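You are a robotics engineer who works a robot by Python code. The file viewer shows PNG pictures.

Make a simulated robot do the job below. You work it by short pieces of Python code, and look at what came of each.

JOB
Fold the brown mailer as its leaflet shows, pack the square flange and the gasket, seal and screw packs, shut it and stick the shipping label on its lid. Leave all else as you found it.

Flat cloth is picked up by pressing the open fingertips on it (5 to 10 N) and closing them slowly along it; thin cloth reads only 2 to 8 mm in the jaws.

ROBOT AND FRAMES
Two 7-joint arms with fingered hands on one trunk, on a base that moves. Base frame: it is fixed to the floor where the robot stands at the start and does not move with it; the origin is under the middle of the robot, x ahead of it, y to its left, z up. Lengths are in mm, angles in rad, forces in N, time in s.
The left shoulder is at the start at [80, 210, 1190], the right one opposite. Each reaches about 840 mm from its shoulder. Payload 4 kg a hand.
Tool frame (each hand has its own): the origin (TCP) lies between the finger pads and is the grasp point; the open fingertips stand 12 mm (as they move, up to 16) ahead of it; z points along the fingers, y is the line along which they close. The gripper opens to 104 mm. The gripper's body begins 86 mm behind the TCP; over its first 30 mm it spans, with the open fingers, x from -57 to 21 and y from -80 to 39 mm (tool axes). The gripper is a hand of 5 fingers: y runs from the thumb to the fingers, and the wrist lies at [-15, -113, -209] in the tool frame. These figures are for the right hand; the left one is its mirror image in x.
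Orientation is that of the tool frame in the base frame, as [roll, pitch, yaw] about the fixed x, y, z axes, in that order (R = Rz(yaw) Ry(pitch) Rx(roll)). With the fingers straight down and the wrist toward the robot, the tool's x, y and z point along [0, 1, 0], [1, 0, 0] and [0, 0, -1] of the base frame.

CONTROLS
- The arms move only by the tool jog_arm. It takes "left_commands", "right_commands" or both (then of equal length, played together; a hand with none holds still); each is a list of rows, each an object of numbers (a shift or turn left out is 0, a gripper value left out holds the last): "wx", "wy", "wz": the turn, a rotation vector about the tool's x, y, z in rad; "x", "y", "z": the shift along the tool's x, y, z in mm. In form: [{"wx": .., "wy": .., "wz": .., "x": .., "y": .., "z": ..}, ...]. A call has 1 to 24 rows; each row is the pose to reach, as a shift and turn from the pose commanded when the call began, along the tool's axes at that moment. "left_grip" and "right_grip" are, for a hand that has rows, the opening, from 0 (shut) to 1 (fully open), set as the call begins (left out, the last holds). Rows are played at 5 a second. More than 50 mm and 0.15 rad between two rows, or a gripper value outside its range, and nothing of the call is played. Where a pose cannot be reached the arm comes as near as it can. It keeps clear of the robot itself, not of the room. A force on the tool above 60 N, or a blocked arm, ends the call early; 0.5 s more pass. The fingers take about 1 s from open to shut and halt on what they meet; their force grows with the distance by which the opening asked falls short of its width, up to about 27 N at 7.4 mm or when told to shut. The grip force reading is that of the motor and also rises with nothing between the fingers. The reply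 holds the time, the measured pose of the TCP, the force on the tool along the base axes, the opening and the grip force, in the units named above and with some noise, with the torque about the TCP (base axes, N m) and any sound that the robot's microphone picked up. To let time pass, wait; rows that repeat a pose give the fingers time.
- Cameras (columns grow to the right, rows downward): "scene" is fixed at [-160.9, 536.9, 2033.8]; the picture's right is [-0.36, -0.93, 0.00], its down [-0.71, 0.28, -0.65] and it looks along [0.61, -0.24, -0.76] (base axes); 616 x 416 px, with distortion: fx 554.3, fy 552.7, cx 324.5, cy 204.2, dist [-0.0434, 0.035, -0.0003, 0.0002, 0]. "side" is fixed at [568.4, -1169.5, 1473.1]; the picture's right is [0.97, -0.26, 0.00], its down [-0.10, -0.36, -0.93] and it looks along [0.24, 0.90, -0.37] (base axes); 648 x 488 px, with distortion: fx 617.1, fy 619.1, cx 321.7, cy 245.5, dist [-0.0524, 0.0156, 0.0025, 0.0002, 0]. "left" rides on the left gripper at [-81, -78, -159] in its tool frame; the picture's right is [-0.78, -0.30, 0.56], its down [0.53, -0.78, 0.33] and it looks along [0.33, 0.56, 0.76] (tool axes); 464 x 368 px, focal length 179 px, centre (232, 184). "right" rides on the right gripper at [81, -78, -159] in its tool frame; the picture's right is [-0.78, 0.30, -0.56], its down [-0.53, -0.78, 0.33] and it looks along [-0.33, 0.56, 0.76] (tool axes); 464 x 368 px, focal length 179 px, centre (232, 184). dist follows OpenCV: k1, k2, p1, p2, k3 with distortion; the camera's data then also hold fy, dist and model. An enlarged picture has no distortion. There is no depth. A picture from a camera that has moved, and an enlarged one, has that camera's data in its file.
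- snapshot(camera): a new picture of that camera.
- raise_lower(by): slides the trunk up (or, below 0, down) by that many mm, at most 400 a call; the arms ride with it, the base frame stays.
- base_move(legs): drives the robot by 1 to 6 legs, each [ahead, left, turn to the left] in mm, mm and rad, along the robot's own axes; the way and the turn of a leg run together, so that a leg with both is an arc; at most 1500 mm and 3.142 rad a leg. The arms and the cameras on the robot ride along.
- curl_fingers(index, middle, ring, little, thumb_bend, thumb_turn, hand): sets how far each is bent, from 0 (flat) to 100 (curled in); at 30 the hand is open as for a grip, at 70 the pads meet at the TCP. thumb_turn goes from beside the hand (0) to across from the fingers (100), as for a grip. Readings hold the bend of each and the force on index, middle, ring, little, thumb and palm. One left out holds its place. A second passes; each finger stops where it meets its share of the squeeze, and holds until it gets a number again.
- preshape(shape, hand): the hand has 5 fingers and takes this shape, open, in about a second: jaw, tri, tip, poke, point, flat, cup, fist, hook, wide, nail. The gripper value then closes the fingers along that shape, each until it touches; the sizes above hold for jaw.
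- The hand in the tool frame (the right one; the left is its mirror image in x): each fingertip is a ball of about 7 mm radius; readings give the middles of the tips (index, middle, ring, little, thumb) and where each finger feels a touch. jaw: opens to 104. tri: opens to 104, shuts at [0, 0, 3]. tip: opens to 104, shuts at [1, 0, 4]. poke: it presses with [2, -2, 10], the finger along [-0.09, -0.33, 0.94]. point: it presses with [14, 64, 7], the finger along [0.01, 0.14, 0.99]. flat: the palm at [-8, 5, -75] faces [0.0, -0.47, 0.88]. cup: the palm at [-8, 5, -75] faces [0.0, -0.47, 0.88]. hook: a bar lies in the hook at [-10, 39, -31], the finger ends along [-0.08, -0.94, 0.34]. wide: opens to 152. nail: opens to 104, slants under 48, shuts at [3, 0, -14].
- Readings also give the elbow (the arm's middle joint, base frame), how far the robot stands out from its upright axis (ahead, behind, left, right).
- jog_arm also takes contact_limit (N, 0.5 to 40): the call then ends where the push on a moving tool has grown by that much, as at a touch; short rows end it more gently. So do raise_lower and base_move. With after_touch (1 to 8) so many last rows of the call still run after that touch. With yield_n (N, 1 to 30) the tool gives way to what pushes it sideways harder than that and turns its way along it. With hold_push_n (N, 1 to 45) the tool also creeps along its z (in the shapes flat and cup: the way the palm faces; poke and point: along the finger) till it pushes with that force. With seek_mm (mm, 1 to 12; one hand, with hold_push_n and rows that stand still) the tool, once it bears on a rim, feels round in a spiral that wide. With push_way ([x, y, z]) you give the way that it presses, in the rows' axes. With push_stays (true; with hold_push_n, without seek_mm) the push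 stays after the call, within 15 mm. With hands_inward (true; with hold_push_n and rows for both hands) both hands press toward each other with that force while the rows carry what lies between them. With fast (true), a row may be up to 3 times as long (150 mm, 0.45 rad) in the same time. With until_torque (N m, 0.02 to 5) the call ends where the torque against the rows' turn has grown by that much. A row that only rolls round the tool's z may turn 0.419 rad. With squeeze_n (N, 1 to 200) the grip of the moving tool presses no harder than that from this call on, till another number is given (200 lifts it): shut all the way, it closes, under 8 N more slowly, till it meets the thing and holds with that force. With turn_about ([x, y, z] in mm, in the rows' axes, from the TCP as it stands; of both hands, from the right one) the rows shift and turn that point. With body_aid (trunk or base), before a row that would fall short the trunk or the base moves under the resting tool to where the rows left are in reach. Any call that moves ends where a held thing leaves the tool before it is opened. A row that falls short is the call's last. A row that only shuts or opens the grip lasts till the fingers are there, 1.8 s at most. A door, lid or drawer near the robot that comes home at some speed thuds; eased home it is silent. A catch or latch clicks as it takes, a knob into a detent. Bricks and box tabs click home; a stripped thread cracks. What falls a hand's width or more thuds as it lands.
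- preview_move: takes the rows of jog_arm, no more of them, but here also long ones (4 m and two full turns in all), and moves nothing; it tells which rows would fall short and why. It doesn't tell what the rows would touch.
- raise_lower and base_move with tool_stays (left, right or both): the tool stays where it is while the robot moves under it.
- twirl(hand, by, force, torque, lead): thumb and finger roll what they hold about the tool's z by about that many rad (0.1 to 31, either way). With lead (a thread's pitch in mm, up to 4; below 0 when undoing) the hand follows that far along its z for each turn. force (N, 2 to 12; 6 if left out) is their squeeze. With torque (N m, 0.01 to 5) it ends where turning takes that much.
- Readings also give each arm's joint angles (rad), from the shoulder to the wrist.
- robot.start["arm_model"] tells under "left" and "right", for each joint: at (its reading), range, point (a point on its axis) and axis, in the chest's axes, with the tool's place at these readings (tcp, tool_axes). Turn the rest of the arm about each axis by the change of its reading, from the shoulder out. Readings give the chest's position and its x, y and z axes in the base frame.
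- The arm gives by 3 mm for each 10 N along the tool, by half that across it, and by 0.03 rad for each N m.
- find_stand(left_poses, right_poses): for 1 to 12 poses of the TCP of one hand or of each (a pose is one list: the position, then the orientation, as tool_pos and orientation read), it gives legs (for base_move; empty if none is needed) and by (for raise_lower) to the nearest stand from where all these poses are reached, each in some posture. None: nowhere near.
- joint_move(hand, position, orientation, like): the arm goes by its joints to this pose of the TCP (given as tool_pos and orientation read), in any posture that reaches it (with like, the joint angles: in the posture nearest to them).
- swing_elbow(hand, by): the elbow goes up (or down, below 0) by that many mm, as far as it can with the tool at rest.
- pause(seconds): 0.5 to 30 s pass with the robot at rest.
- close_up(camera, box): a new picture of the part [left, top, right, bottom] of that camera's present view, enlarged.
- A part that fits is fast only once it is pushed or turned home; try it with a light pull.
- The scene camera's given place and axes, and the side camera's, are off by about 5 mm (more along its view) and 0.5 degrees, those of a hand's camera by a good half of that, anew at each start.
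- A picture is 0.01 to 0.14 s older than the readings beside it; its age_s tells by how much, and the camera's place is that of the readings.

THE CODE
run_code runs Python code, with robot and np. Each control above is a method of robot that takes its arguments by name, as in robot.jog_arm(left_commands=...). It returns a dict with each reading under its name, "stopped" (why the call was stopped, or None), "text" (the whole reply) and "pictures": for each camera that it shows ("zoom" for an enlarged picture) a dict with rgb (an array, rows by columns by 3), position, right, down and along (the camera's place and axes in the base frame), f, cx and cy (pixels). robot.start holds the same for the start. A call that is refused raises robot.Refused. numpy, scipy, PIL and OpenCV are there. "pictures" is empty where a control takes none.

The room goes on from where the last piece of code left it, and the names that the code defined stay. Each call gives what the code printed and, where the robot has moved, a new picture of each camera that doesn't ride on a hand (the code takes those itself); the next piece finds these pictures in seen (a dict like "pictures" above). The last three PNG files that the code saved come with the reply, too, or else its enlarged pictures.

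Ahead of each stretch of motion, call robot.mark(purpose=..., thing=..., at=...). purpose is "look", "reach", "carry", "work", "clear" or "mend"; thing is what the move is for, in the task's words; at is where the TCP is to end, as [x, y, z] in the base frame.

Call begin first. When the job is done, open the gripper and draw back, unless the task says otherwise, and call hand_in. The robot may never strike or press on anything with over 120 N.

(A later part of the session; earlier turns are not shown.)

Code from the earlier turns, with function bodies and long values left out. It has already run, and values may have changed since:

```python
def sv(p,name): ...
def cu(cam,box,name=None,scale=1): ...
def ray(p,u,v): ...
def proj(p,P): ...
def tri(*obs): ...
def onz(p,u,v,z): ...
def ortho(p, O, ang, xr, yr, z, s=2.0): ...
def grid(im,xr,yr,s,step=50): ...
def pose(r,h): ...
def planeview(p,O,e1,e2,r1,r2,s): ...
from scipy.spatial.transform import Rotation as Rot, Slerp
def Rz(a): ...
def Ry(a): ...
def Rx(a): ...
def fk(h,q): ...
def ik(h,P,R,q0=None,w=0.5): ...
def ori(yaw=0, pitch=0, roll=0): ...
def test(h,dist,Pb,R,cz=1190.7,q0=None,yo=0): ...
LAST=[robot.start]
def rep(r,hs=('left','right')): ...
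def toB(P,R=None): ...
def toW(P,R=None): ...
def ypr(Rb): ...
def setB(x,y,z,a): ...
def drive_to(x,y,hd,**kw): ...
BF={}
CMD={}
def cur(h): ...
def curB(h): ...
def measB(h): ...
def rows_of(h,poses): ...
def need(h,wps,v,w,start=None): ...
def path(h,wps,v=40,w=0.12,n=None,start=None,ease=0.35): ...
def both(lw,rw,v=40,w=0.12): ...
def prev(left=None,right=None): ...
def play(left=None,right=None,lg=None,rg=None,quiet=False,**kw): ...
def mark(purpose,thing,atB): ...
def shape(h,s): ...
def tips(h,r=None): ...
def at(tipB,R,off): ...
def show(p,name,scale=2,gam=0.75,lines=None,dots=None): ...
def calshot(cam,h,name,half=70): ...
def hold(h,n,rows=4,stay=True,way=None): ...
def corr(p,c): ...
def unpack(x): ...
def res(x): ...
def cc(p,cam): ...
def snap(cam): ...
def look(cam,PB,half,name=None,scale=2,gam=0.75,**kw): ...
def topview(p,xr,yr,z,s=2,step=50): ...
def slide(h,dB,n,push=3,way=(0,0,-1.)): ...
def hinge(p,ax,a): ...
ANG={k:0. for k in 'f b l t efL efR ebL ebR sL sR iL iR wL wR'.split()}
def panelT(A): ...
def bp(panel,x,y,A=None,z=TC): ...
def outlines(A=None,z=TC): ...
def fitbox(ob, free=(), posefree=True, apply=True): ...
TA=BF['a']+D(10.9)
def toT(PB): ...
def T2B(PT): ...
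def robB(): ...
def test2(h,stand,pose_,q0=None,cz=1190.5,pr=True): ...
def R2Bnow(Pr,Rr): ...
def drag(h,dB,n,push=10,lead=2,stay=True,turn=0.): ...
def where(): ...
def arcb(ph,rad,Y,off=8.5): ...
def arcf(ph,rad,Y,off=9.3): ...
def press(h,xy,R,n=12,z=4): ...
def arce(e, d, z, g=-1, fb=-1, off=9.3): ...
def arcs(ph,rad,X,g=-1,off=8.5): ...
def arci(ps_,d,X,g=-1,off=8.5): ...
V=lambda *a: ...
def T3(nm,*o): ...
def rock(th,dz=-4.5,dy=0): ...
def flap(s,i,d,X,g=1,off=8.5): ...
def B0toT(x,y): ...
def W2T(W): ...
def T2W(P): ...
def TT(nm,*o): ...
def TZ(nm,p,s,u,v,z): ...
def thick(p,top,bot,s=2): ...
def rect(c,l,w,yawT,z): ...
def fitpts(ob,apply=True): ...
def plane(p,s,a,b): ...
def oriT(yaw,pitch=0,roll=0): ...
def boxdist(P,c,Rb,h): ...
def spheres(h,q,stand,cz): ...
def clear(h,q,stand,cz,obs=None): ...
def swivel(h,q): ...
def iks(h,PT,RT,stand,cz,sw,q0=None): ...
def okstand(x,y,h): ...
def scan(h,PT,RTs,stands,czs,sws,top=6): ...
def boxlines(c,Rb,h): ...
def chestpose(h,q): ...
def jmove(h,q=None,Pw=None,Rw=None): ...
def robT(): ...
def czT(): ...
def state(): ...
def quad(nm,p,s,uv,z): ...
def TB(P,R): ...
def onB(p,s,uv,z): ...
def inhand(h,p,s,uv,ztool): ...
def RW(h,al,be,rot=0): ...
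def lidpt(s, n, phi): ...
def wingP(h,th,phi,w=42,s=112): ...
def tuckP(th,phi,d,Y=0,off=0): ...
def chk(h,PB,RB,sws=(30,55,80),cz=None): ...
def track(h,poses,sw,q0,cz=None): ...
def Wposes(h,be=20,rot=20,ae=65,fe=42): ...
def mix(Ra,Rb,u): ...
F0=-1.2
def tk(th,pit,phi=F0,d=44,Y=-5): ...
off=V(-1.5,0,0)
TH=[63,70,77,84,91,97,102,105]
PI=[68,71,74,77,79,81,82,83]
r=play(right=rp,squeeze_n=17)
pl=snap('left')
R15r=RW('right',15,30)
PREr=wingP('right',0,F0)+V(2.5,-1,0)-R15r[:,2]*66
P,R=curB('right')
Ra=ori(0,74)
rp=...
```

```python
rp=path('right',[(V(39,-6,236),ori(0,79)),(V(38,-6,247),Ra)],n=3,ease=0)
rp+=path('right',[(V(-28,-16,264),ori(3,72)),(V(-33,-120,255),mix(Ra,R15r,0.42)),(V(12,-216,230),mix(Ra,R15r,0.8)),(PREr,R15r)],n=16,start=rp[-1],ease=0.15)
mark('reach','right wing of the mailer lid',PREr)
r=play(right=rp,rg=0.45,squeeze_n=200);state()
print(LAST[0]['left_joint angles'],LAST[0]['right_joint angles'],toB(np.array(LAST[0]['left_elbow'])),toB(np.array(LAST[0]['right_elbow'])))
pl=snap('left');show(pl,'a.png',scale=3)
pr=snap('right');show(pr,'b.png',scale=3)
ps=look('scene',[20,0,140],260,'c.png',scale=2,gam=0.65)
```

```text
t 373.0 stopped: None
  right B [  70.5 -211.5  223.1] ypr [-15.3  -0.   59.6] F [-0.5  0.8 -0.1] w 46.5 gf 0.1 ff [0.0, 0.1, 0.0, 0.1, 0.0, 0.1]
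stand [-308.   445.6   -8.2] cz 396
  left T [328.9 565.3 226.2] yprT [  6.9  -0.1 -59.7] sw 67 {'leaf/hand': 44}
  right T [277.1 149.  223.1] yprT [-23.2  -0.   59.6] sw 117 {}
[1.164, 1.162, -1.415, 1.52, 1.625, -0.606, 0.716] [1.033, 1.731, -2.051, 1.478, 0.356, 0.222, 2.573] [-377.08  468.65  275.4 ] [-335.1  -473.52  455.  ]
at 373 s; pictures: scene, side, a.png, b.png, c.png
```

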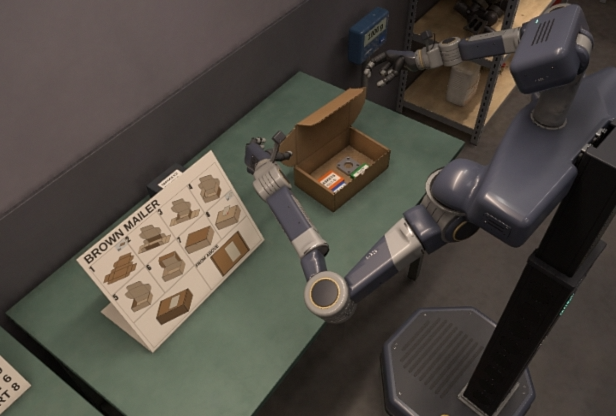

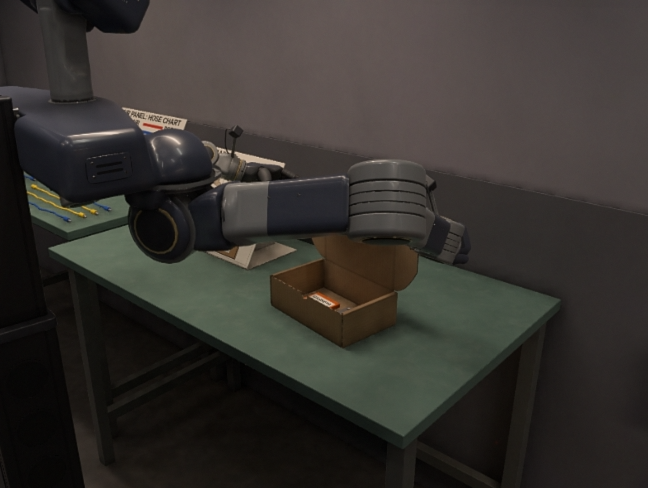

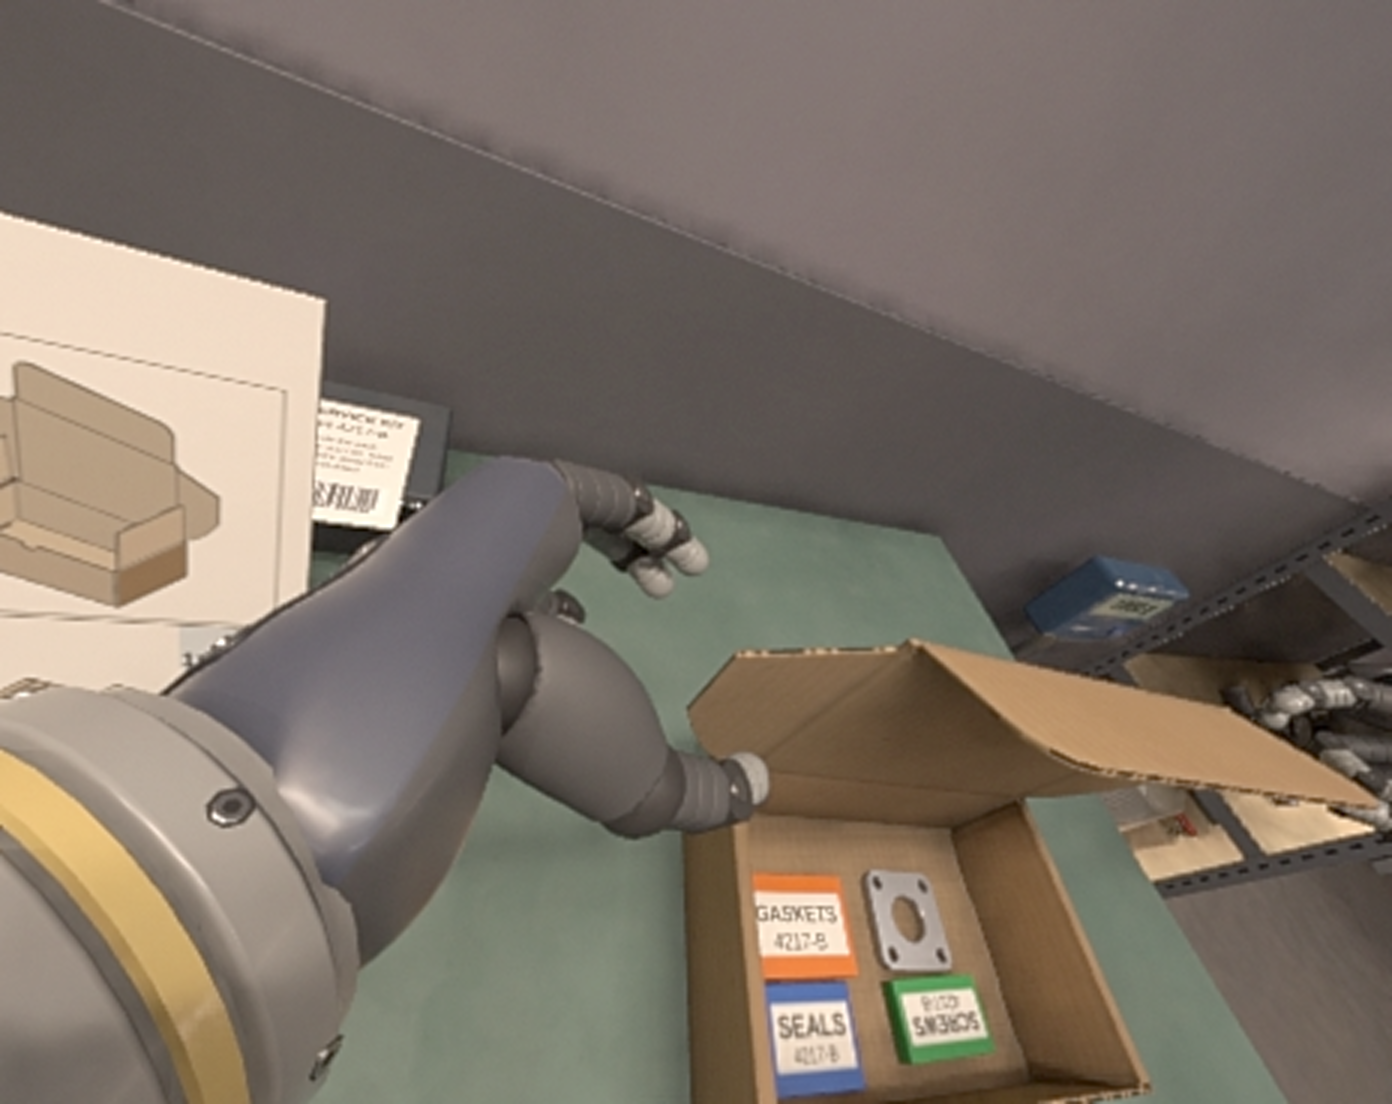

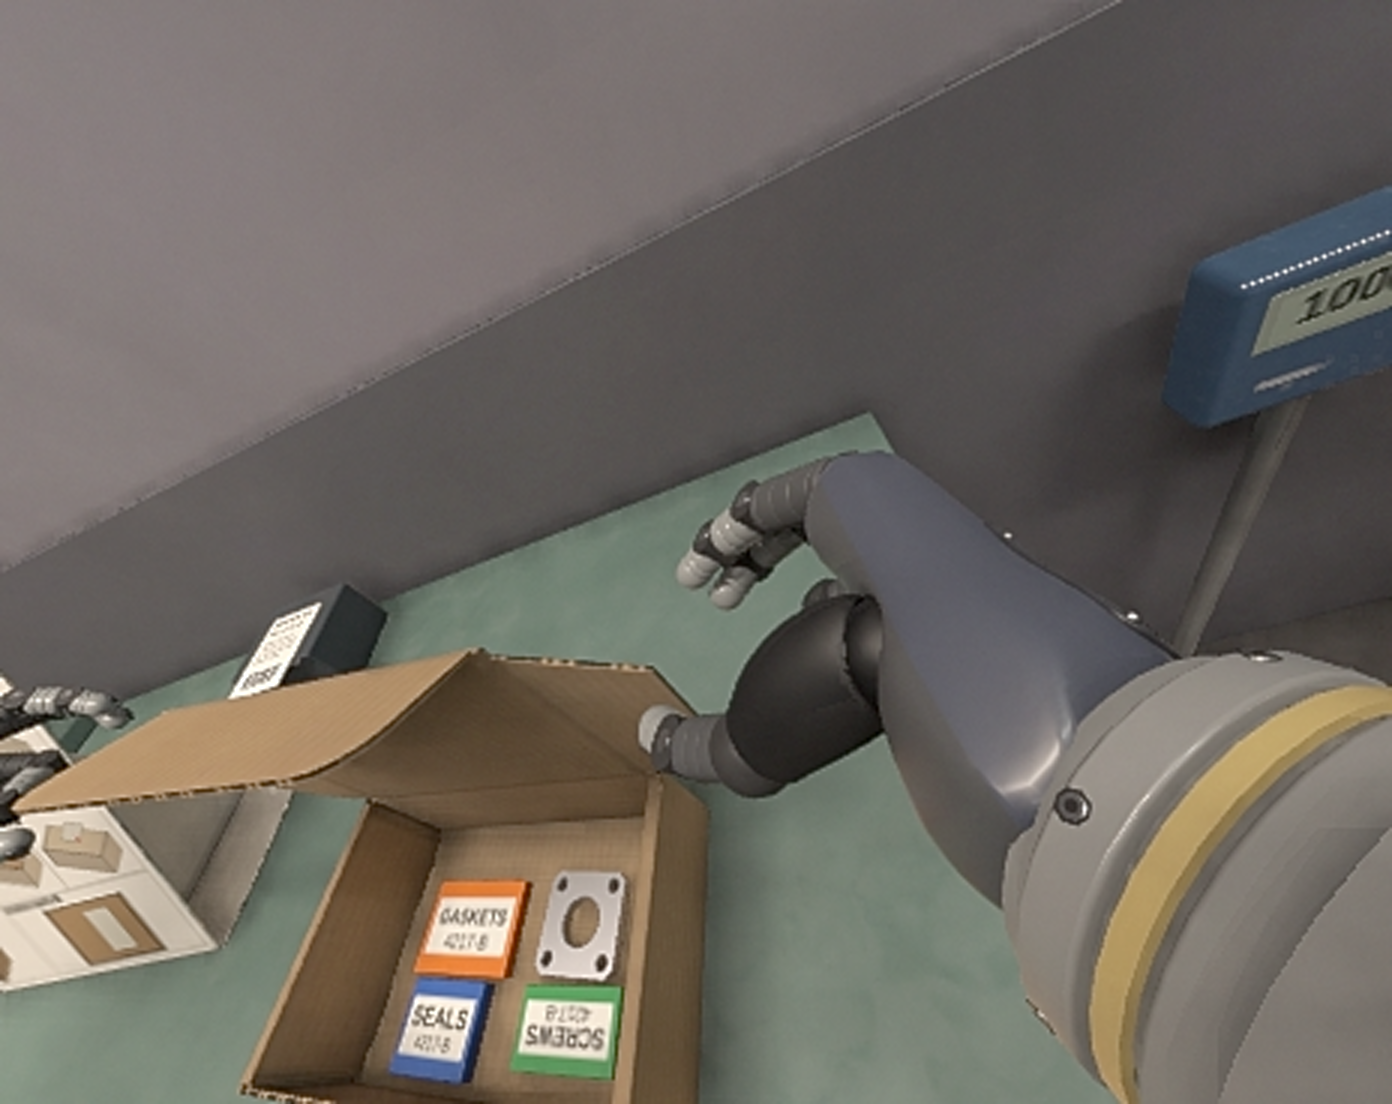

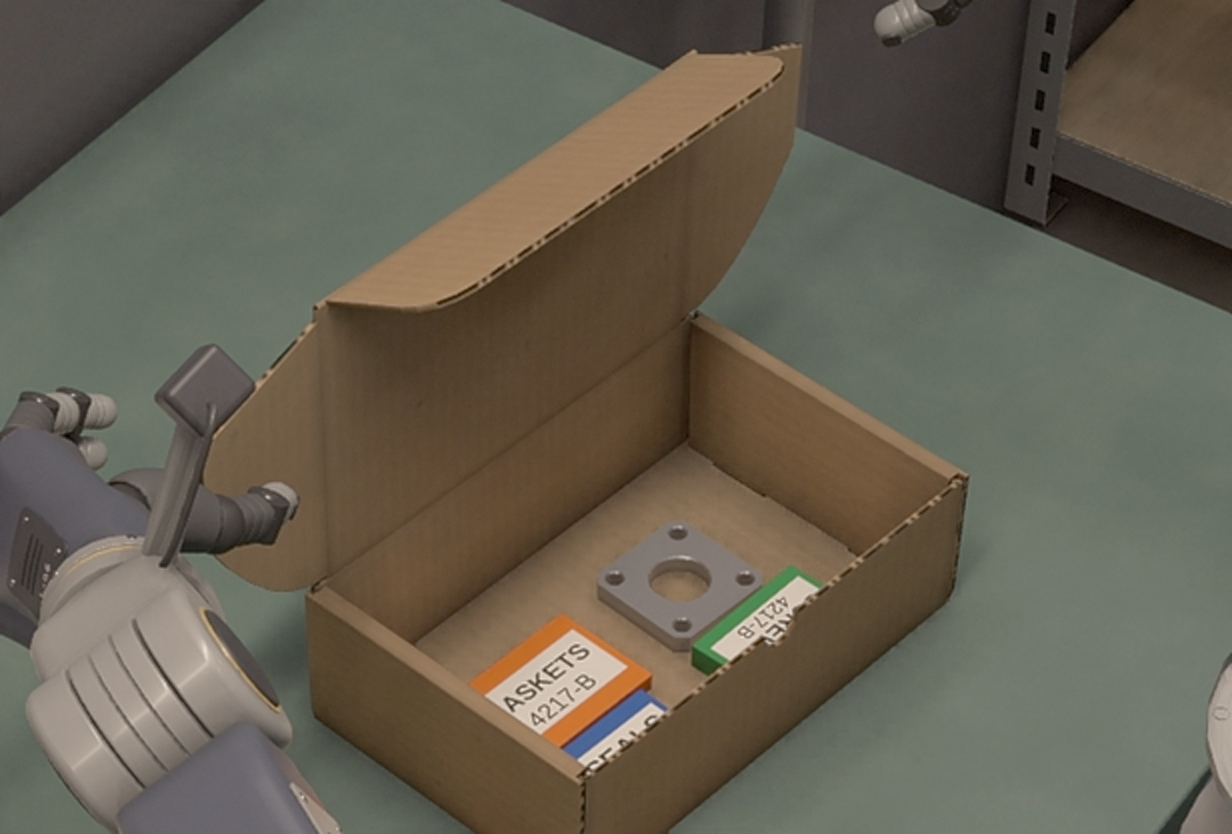

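```python
ob=[(ps,2,(80,126.3,1),315,717),(ps,2,(-80,-126.3,1),952,594),(ps,2,(80,126.3,80),306,596),(ps,2,(-80,-126.3,80),968,476),(ps,2,(80,-126.3,80),698,311),(ps,2,(-80,126.3,80),577,779),
(pr,3,(-80,126.3,80),241,1087),(pr,3,(80,-126.3,80),662,777),(pr,3,(80,-126.3,1),708,810),(pl,3,(-80,-126.3,80),1152,1087)]
fitpts(ob);where();dT=np.degrees(BF['a']-TA)
a=T3('lid top L',(pl,3,912,642),(ps,2,317,307));b=T3('lid top R',(pr,3,481,650),(ps,2,695,51))
c=T3('wing L',(pl,3,737,654),(ps,2,206,449));d=T3('wing R',(pr,3,651,668),(ps,2,800,44))
T3('hinge R',(pr,3,648,770),(ps,2,692,315))
rep(LAST[0])
```

```text
shift [ 5.3 -1.7] turn -0.63 [1.9 2.6 3.  1.5 1.7 0.9 2.8 6.  2.7 4.4]
box in table frame [241.7 365.9   0. ] yaw vs table -8.6 corner in B [-184. -398.    0.] robot (array([-555.46,   -3.45]), np.float64(0.44970241676804024))
lid top L [ 77.9 114.1 234.5] [1.6, 1.6]
lid top R [  78.  -114.4  233.5] [0.2, 0.2]
wing L [ 86.5 172.9 189.4] [2.5, 2.5]
wing R [  74.2 -181.1  203.3] [0.9, 0.9]
hinge R [  77.6 -118.7   83.6] [1.9, 1.9]
t 373.0 stopped: None
  left B [ 56.3 210.2 226.2] ypr [ 15.5  -0.1 -59.7] F [ 0.1 -0.2  0.6] w 65.9 gf 0.1 ff [0.0, 0.0, 0.1, 0.0, 0.0, 0.0]
  right B [  67.5 -209.1  223.1] ypr [-14.6  -0.   59.6] F [-0.5  0.8 -0.1] w 46.5 gf 0.1 ff [0.0, 0.1, 0.0, 0.1, 0.0, 0.1]
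at 373 s; pictures: none, as the robot has not moved
```

```python
ANG['t']=70;ANG['wL']=0;ANG['b']=90;ANG['l']=0
pd=look('side',[0,0,60],190,'a.png',scale=2,gam=0.6)
ps=look('scene',[0,0,50],190,'b.png',scale=2,gam=0.6)
```

```text
at 373 s; pictures: a.png, b.png
```

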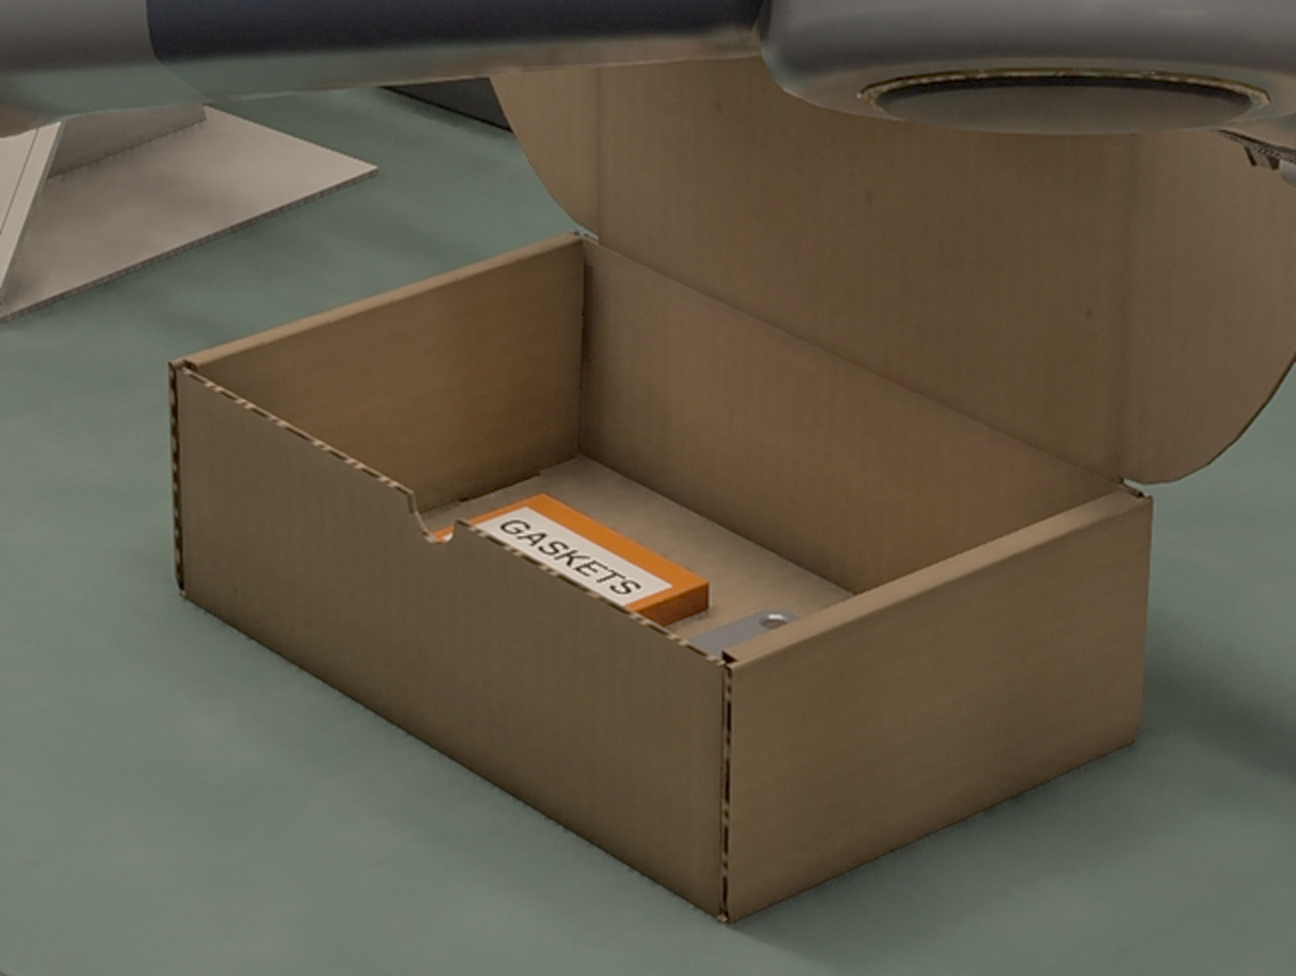

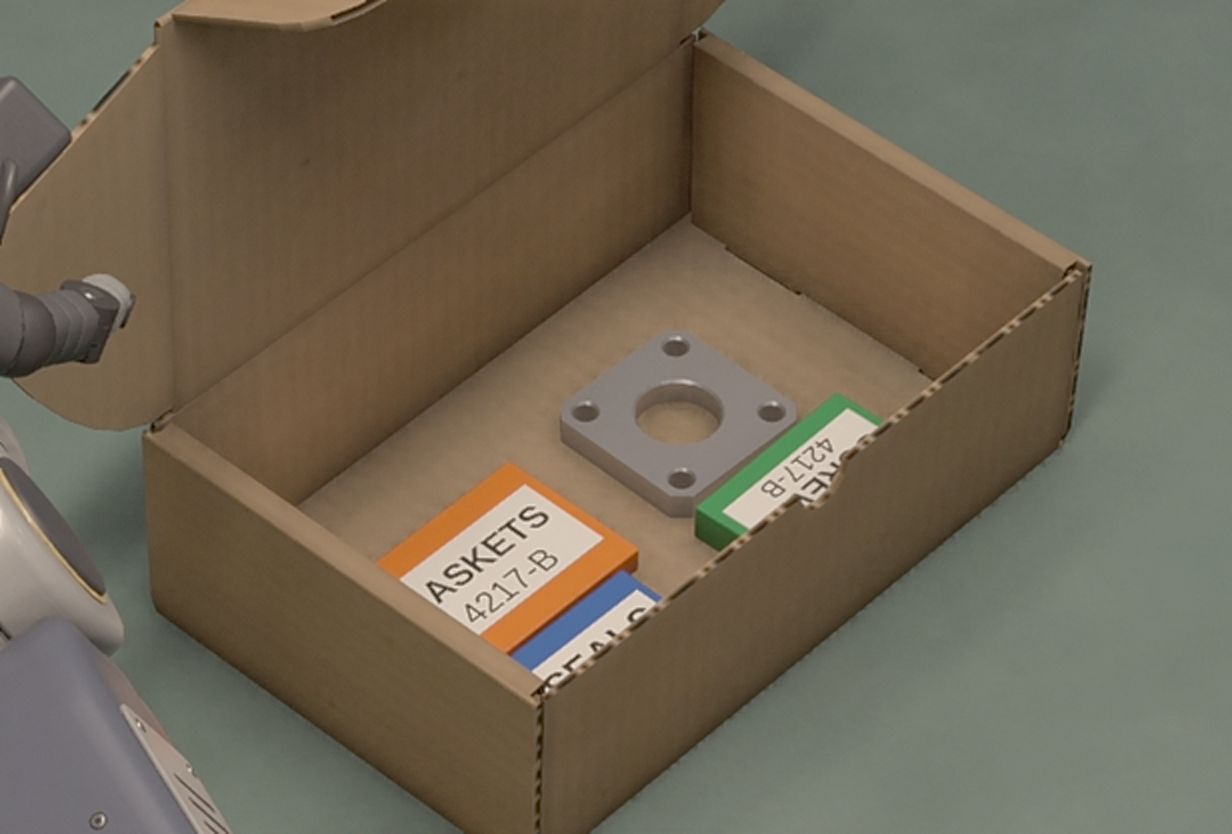

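```python
Cn={'FRtop':((pd,2,733,670),(ps,2,1091,267)),'BRtop':((pd,2,1153,499),(ps,2,704,31)),'FLtop':((pd,2,169,365),(ps,2,534,701)),'FRbot':((pd,2,731,921),(ps,2,1069,436)),
'BLtop':((pd,2,574,232),(ps,2,143,434)),'notchL':((pd,2,411,493),(ps,2,797,497)),'notchR':((pd,2,458,523),(ps,2,845,457)),'gask':((pd,2,708,584),(ps,2,505,463))}
Cb={k:T3(k,*v) for k,v in Cn.items()}
```

```text
FRtop [ -81.  -126.8   78.5] [0.4, 0.4]
BRtop [  78.9 -126.5   78.5] [0.4, 0.4]
FLtop [-81.4 126.1  79.4] [1.3, 1.3]
FRbot [ -80.6 -127.7    2.9] [0.1, 0.1]
BLtop [ 78.  127.3  79. ] [0.3, 0.3]
notchL [-80.5  10.9  78.5] [0.1, 0.1]
notchR [-80.5 -11.4  78.1] [0.6, 0.6]
gask [35.4 12.5 11.7] [0.5, 0.5]
at 373 s; pictures: none, as the robot has not moved
```

```python
O=toW(V(-1.1,0,0));setB(O[0],O[1],O[2],BF['a'])
HX,HZ=78.3,78.8
def wk(h,th,al,phi=0,rot=0,w=44,s=110,be=30):
    R=RW(h,al,be,rot);return (wingP(h,th,phi,w,s)-R[:,2]*3.5,R)
TH=[0,3,8,15,23,32,42,52,62,71,79,86,92,95];AL=[15,22,29,36,42,48,53,57,60,62,62,62,62,62]
def Wall(h): return [wk(h,t,a) for t,a in zip(TH,AL)]+[wk(h,95,62,f,f*15/36) for f in (6,12,18,24,30,36)]
prev(left=Wall('left'),right=Wall('right'))
def dik(h,poses,q0,n=8):
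    st=robT();Rs=Rz(np.radians(st[2]));o=V(st[0],st[1],czT());q=np.array(q0,float);out=[]
    for PB,RB in poses:
        P=Rs.T@(toT(PB)-o);R=Rs.T@Rz(BF['a']-TA)@RB
        for it in range(60):
            p,r,_=fk(h,q);e=np.r_[(P-p)/300,Rot.from_matrix(R@r.T).as_rotvec()]
            if np.linalg.norm(e)<1e-4: break
            J=np.zeros((6,7))
            for i in range(7):
                dq=np.zeros(7);dq[i]=1e-5;p2,r2,_=fk(h,q+dq);J[:,i]=np.r_[(p2-p)/300,Rot.from_matrix(r2@r.T).as_rotvec()]/1e-5
            e*=min(1,0.02/np.linalg.norm(e));q=q+J.T@np.linalg.solve(J@J.T+1e-6*np.eye(6),e)
        out.append(np.r_[q,swivel(h,q)])
    return np.array(out)
for h in ('left','right'): print(h);print(dik(h,Wall(h),LAST[0][h+'_joint angles'])[[0,2,4,6,8,10,13,16,19]].round(2))
```

```text
preview: every row is in reach
left fingertips at the last pose, as now bent (base frame): [[858.0, 175.0, 958.0], [853.0, 178.0, 940.0], [789.0, 132.0, 937.0], [780.0, 133.0, 928.0], [851.0, 94.0, 939.0]]
right fingertips at the last pose, as now bent (base frame): [[971.0, -79.0, 953.0], [970.0, -85.0, 937.0], [902.0, -109.0, 934.0], [896.0, -117.0, 925.0], [922.0, -45.0, 938.0]]
left
[[ 1.    1.12 -1.47  1.43  1.51 -0.48  0.79 68.38]
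 [ 1.02  0.95 -1.41  1.63  0.71 -0.6   1.5  57.62]
 [ 0.95  0.73 -1.31  1.78  0.22 -0.85  1.79 43.33]
 [ 0.83  0.62 -1.27  1.85 -0.12 -1.08  2.   36.18]
 [ 0.69  0.59 -1.24  1.87 -0.3  -1.25  2.14 34.11]
 [ 0.62  0.59 -1.24  1.86 -0.36 -1.32  2.2  34.05]
 [ 0.57  0.6  -1.23  1.85 -0.37 -1.35  2.22 34.52]
 [ 0.83  0.35 -1.48  1.9  -0.69 -1.15  2.3  23.95]
 [ 1.26  0.33 -2.    1.85 -1.   -1.04  2.62 23.98]]
right
[[  0.93   1.58  -2.01   1.45   0.33   0.08   2.51 109.84]
 [  1.     1.44  -1.87   1.65   0.26  -0.36   2.51  96.05]
 [  0.97   1.3   -1.8    1.79   0.12  -0.77   2.59  85.44]
 [  0.87   1.21  -1.76   1.86   0.02  -1.13   2.68  79.21]
 [  0.75   1.16  -1.73   1.87  -0.02  -1.37   2.74  75.7 ]
 [  0.68   1.14  -1.72   1.86  -0.03  -1.46   2.77  74.39]
 [  0.64   1.14  -1.71   1.85  -0.04  -1.49   2.77  73.91]
 [  0.7    1.05  -1.9    1.9   -0.32  -1.53   2.93  73.7 ]
 [  0.73   0.97  -2.11   1.85  -0.59  -1.57   3.12  74.13]]
at 373 s; pictures: scene, side
```

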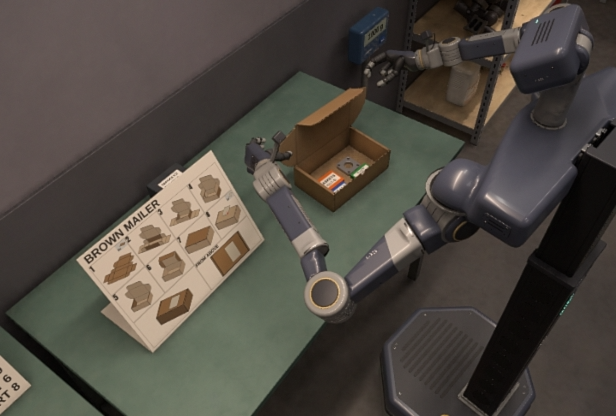

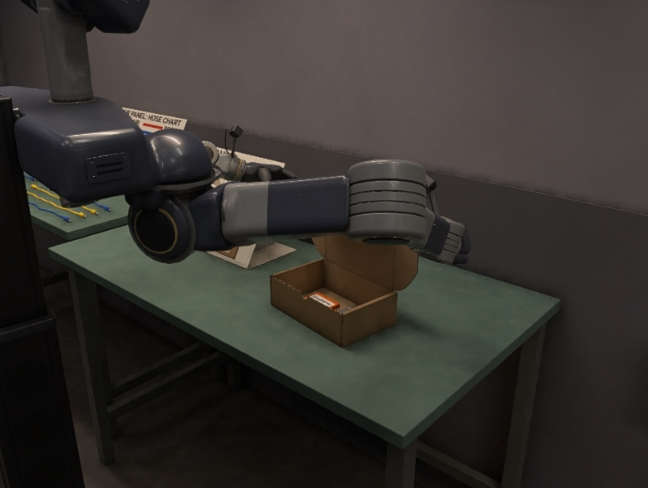

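```python
CMD.clear()
gl=wk('left',0,15);gr=wk('right',0,15)
gl=(gl[0]+V(0.5,0,0),gl[1]);gr=(gr[0]+V(-2,0,0),gr[1])
mark('reach','wings of the mailer lid',gl[0])
b2=both([gl],[gr],v=15)
r=play(**b2,lg=0.28,rg=0.28)
print(tips('left')[[0,1,4]],tips('right')[[0,1,4]])
pl=snap('left');show(pl,'a.png',scale=3)
pr=snap('right');show(pr,'b.png',scale=3)
```

```text
t 375.0 stopped: None
  left B [ 78.3 162.5 189.5] ypr [ 15.   -0.1 -59.7] F [ 0.4 -0.2 -0.4] w 29.6 gf 0.0 ff [0.1, 0.1, 0.0, 0.0, 0.0, 0.0]
  right B [  75.1 -161.2  192. ] ypr [-15.    0.1  60.1] F [-0.5 -0.8 -0.2] w 28.0 gf 0.1 ff [0.1, 0.0, 0.0, 0.0, 0.0, 0.0]
[[102.05 161.   195.54]
 [ 97.37 169.07 179.73]
 [ 57.4  153.7  187.51]] [[  97.27 -159.42  196.25]
 [  96.34 -167.97  181.87]
 [  54.33 -153.16  191.16]]
at 375 s; pictures: scene, side, a.png, b.png
```

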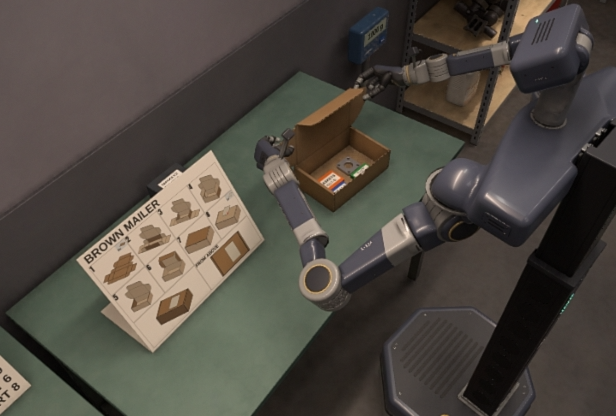

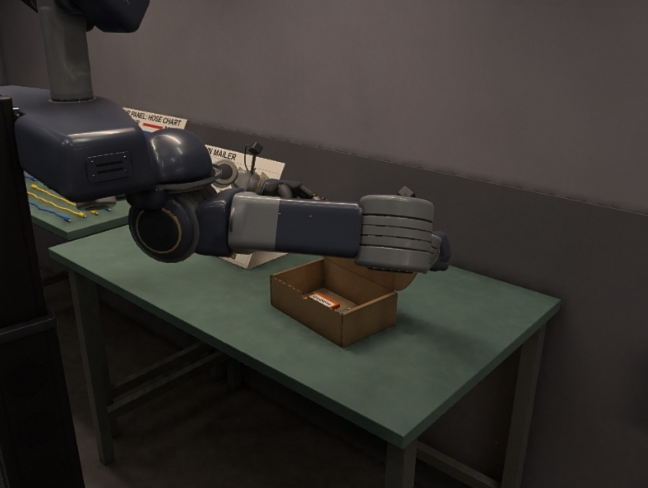

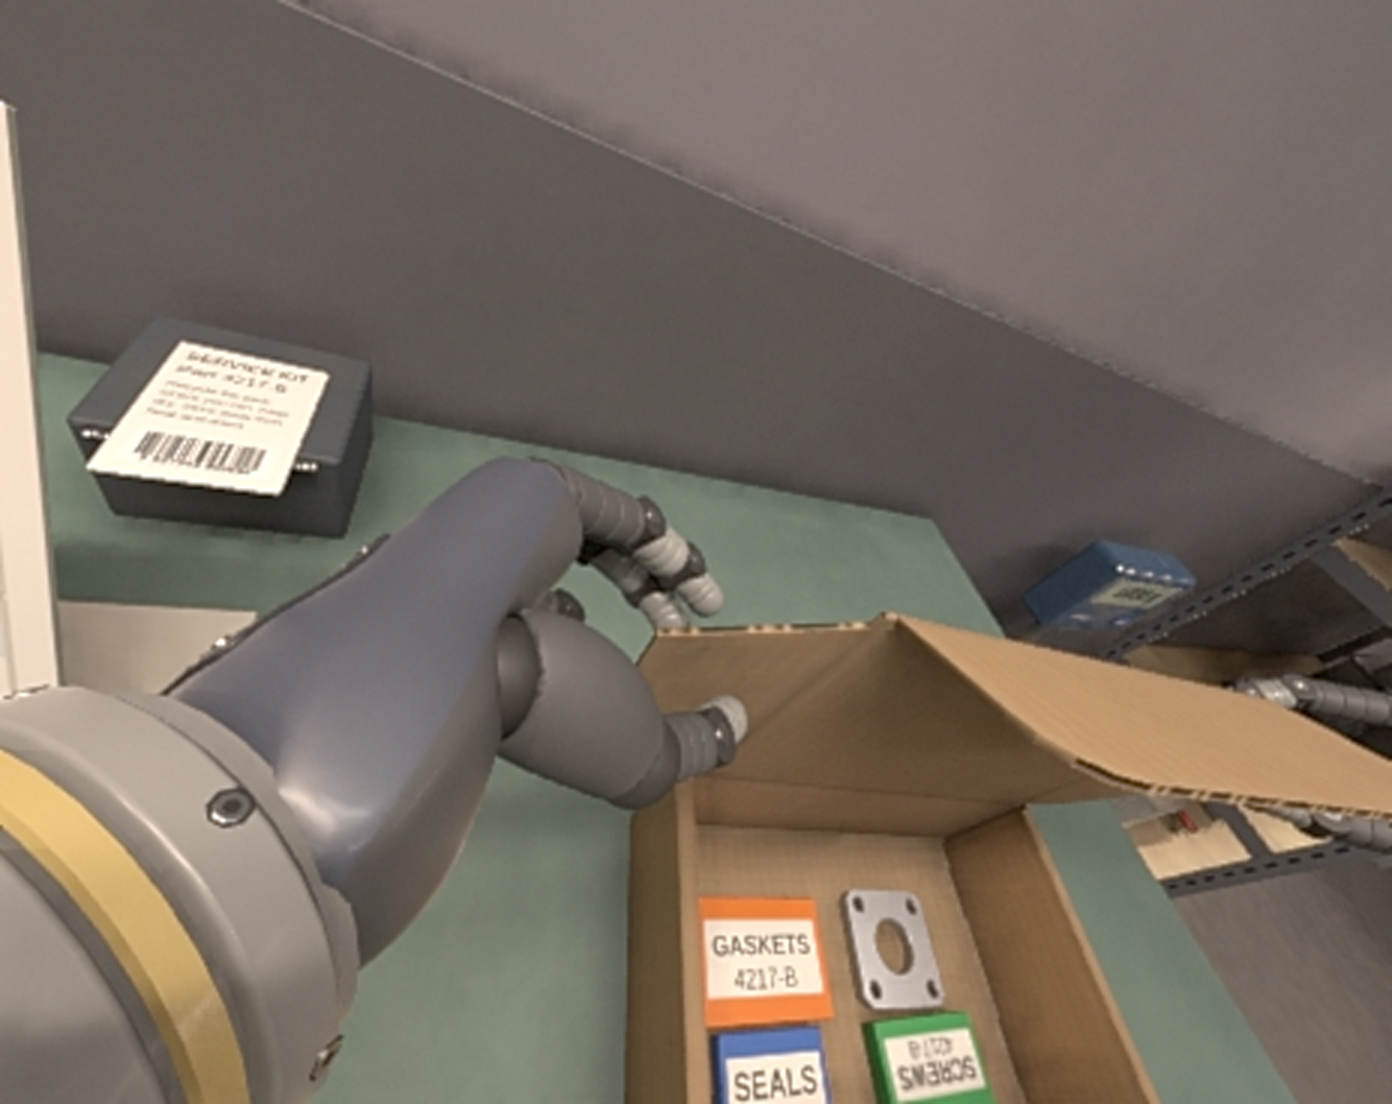

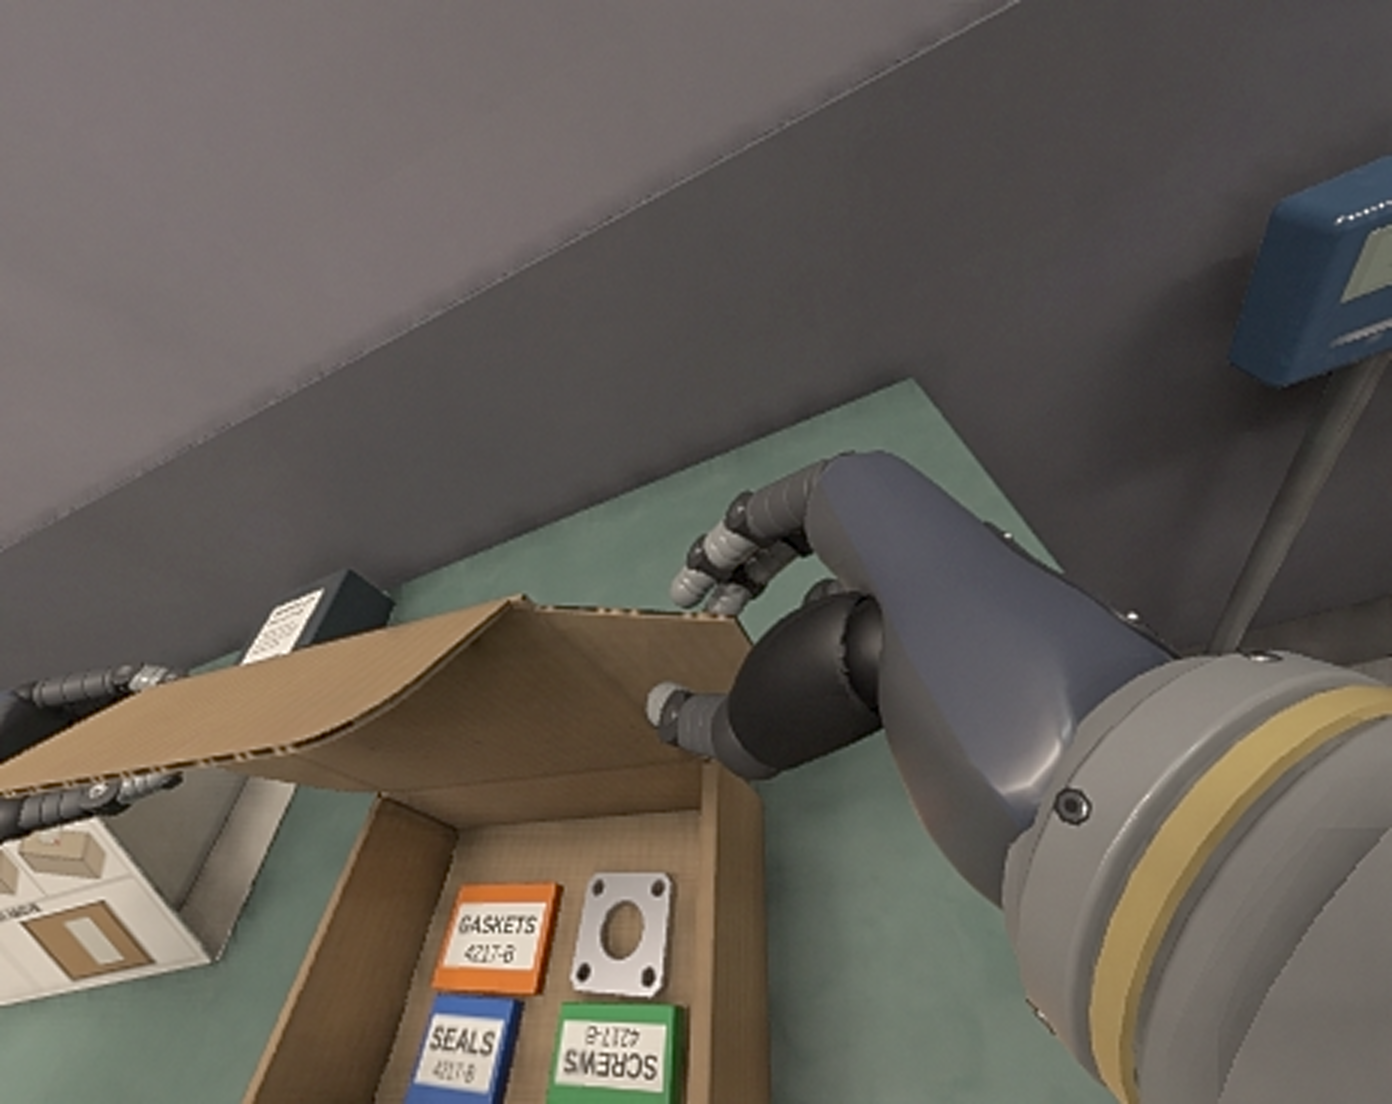

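```python
Pl,Rl_=curB('left');Pr,Rr_=curB('right')
r=play(left=[(Pl,Rl_)]*4,right=[(Pr,Rr_)]*4,lg=0.0,rg=0.0,squeeze_n=18)
print(tips('left')[[0,1,4]],tips('right')[[0,1,4]])
def Wp_(h,t,a,phi=0,rot=0,dy=0,dz=0,dx=0):
    P,R=wk(h,t,a,phi,rot,w=45.5);m=1 if h=='left' else -1
    return (P+V(dx,-m*dy,dz),R)
mark('work','wings of the mailer lid',wk('left',95,62)[0])
T1=[3,8,15,23,32,42,52];A1=[22,29,36,42,48,53,57];DY=[1,2,3,3.5,3.5,3,2.5]
lp=[Wp_('left',t,a,dy=d,dz=-1.5) for t,a,d in zip(T1,A1,DY)];rp=[Wp_('right',t,a,dy=d,dz=-1,dx=-1) for t,a,d in zip(T1,A1,DY)]
r=play(left=lp,right=rp)
print(tips('left')[[0,1,4]],tips('right')[[0,1,4]]);print(r['left_joint angles'],r['right_joint angles'])
pl=snap('left');show(pl,'a.png',scale=3)
pr=snap('right');show(pr,'b.png',scale=3)
ps=look('scene',[20,0,140],260,'c.png',scale=2,gam=0.65,lines=outlines(dict(ANG,wL=52,wR=52)))
```

```text
t 377.7 stopped: None
  left B [ 78.1 161.8 190. ] ypr [ 14.8  -0.  -59.7] F [ 0.5 -2.3  0.5] w 0.9 gf 17.9 ff [5.3, 10.2, 0.0, 0.0, 15.3, 0.0]
  right B [  75.5 -160.9  191.4] ypr [-15.    0.1  60.1] F [0.3 1.5 0.2] w 0.0 gf 18.3 ff [6.9, 9.2, 0.0, 0.0, 15.8, 0.0]
[[ 83.17 156.88 194.66]
 [ 82.52 163.99 179.44]
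 [ 71.09 157.96 189.57]] [[  81.92 -156.76  194.98]
 [  81.03 -162.84  181.76]
 [  69.34 -157.36  189.9 ]]
t 379.6 stopped: None
  left B [ 41.1 146.7 189.2] ypr [ 57.5   0.3 -60.2] F [0.8 3.  0.9] w 0.0 gf 18.0 ff [7.0, 10.8, 0.0, 0.0, 15.1, 0.1]
  right B [  38.2 -143.4  190.5] ypr [-57.2   0.   60. ] F [ 0.4 -4.8 -0.7] w 0.0 gf 18.2 ff [7.8, 11.1, 0.0, 0.0, 15.3, 0.0]
[[ 49.6  146.69 195.41]
 [ 42.61 151.6  179.09]
 [ 38.6  139.04 188.74]] [[  48.59 -143.74  196.67]
 [  42.64 -148.89  183.38]
 [  36.96 -137.08  190.17]]
[0.806, 0.581, -1.293, 1.892, -0.246, -1.169, 2.087] [0.836, 1.072, -1.691, 1.902, -0.066, -1.283, 2.615]
at 380 s; pictures: scene, side, a.png, b.png, c.png
```

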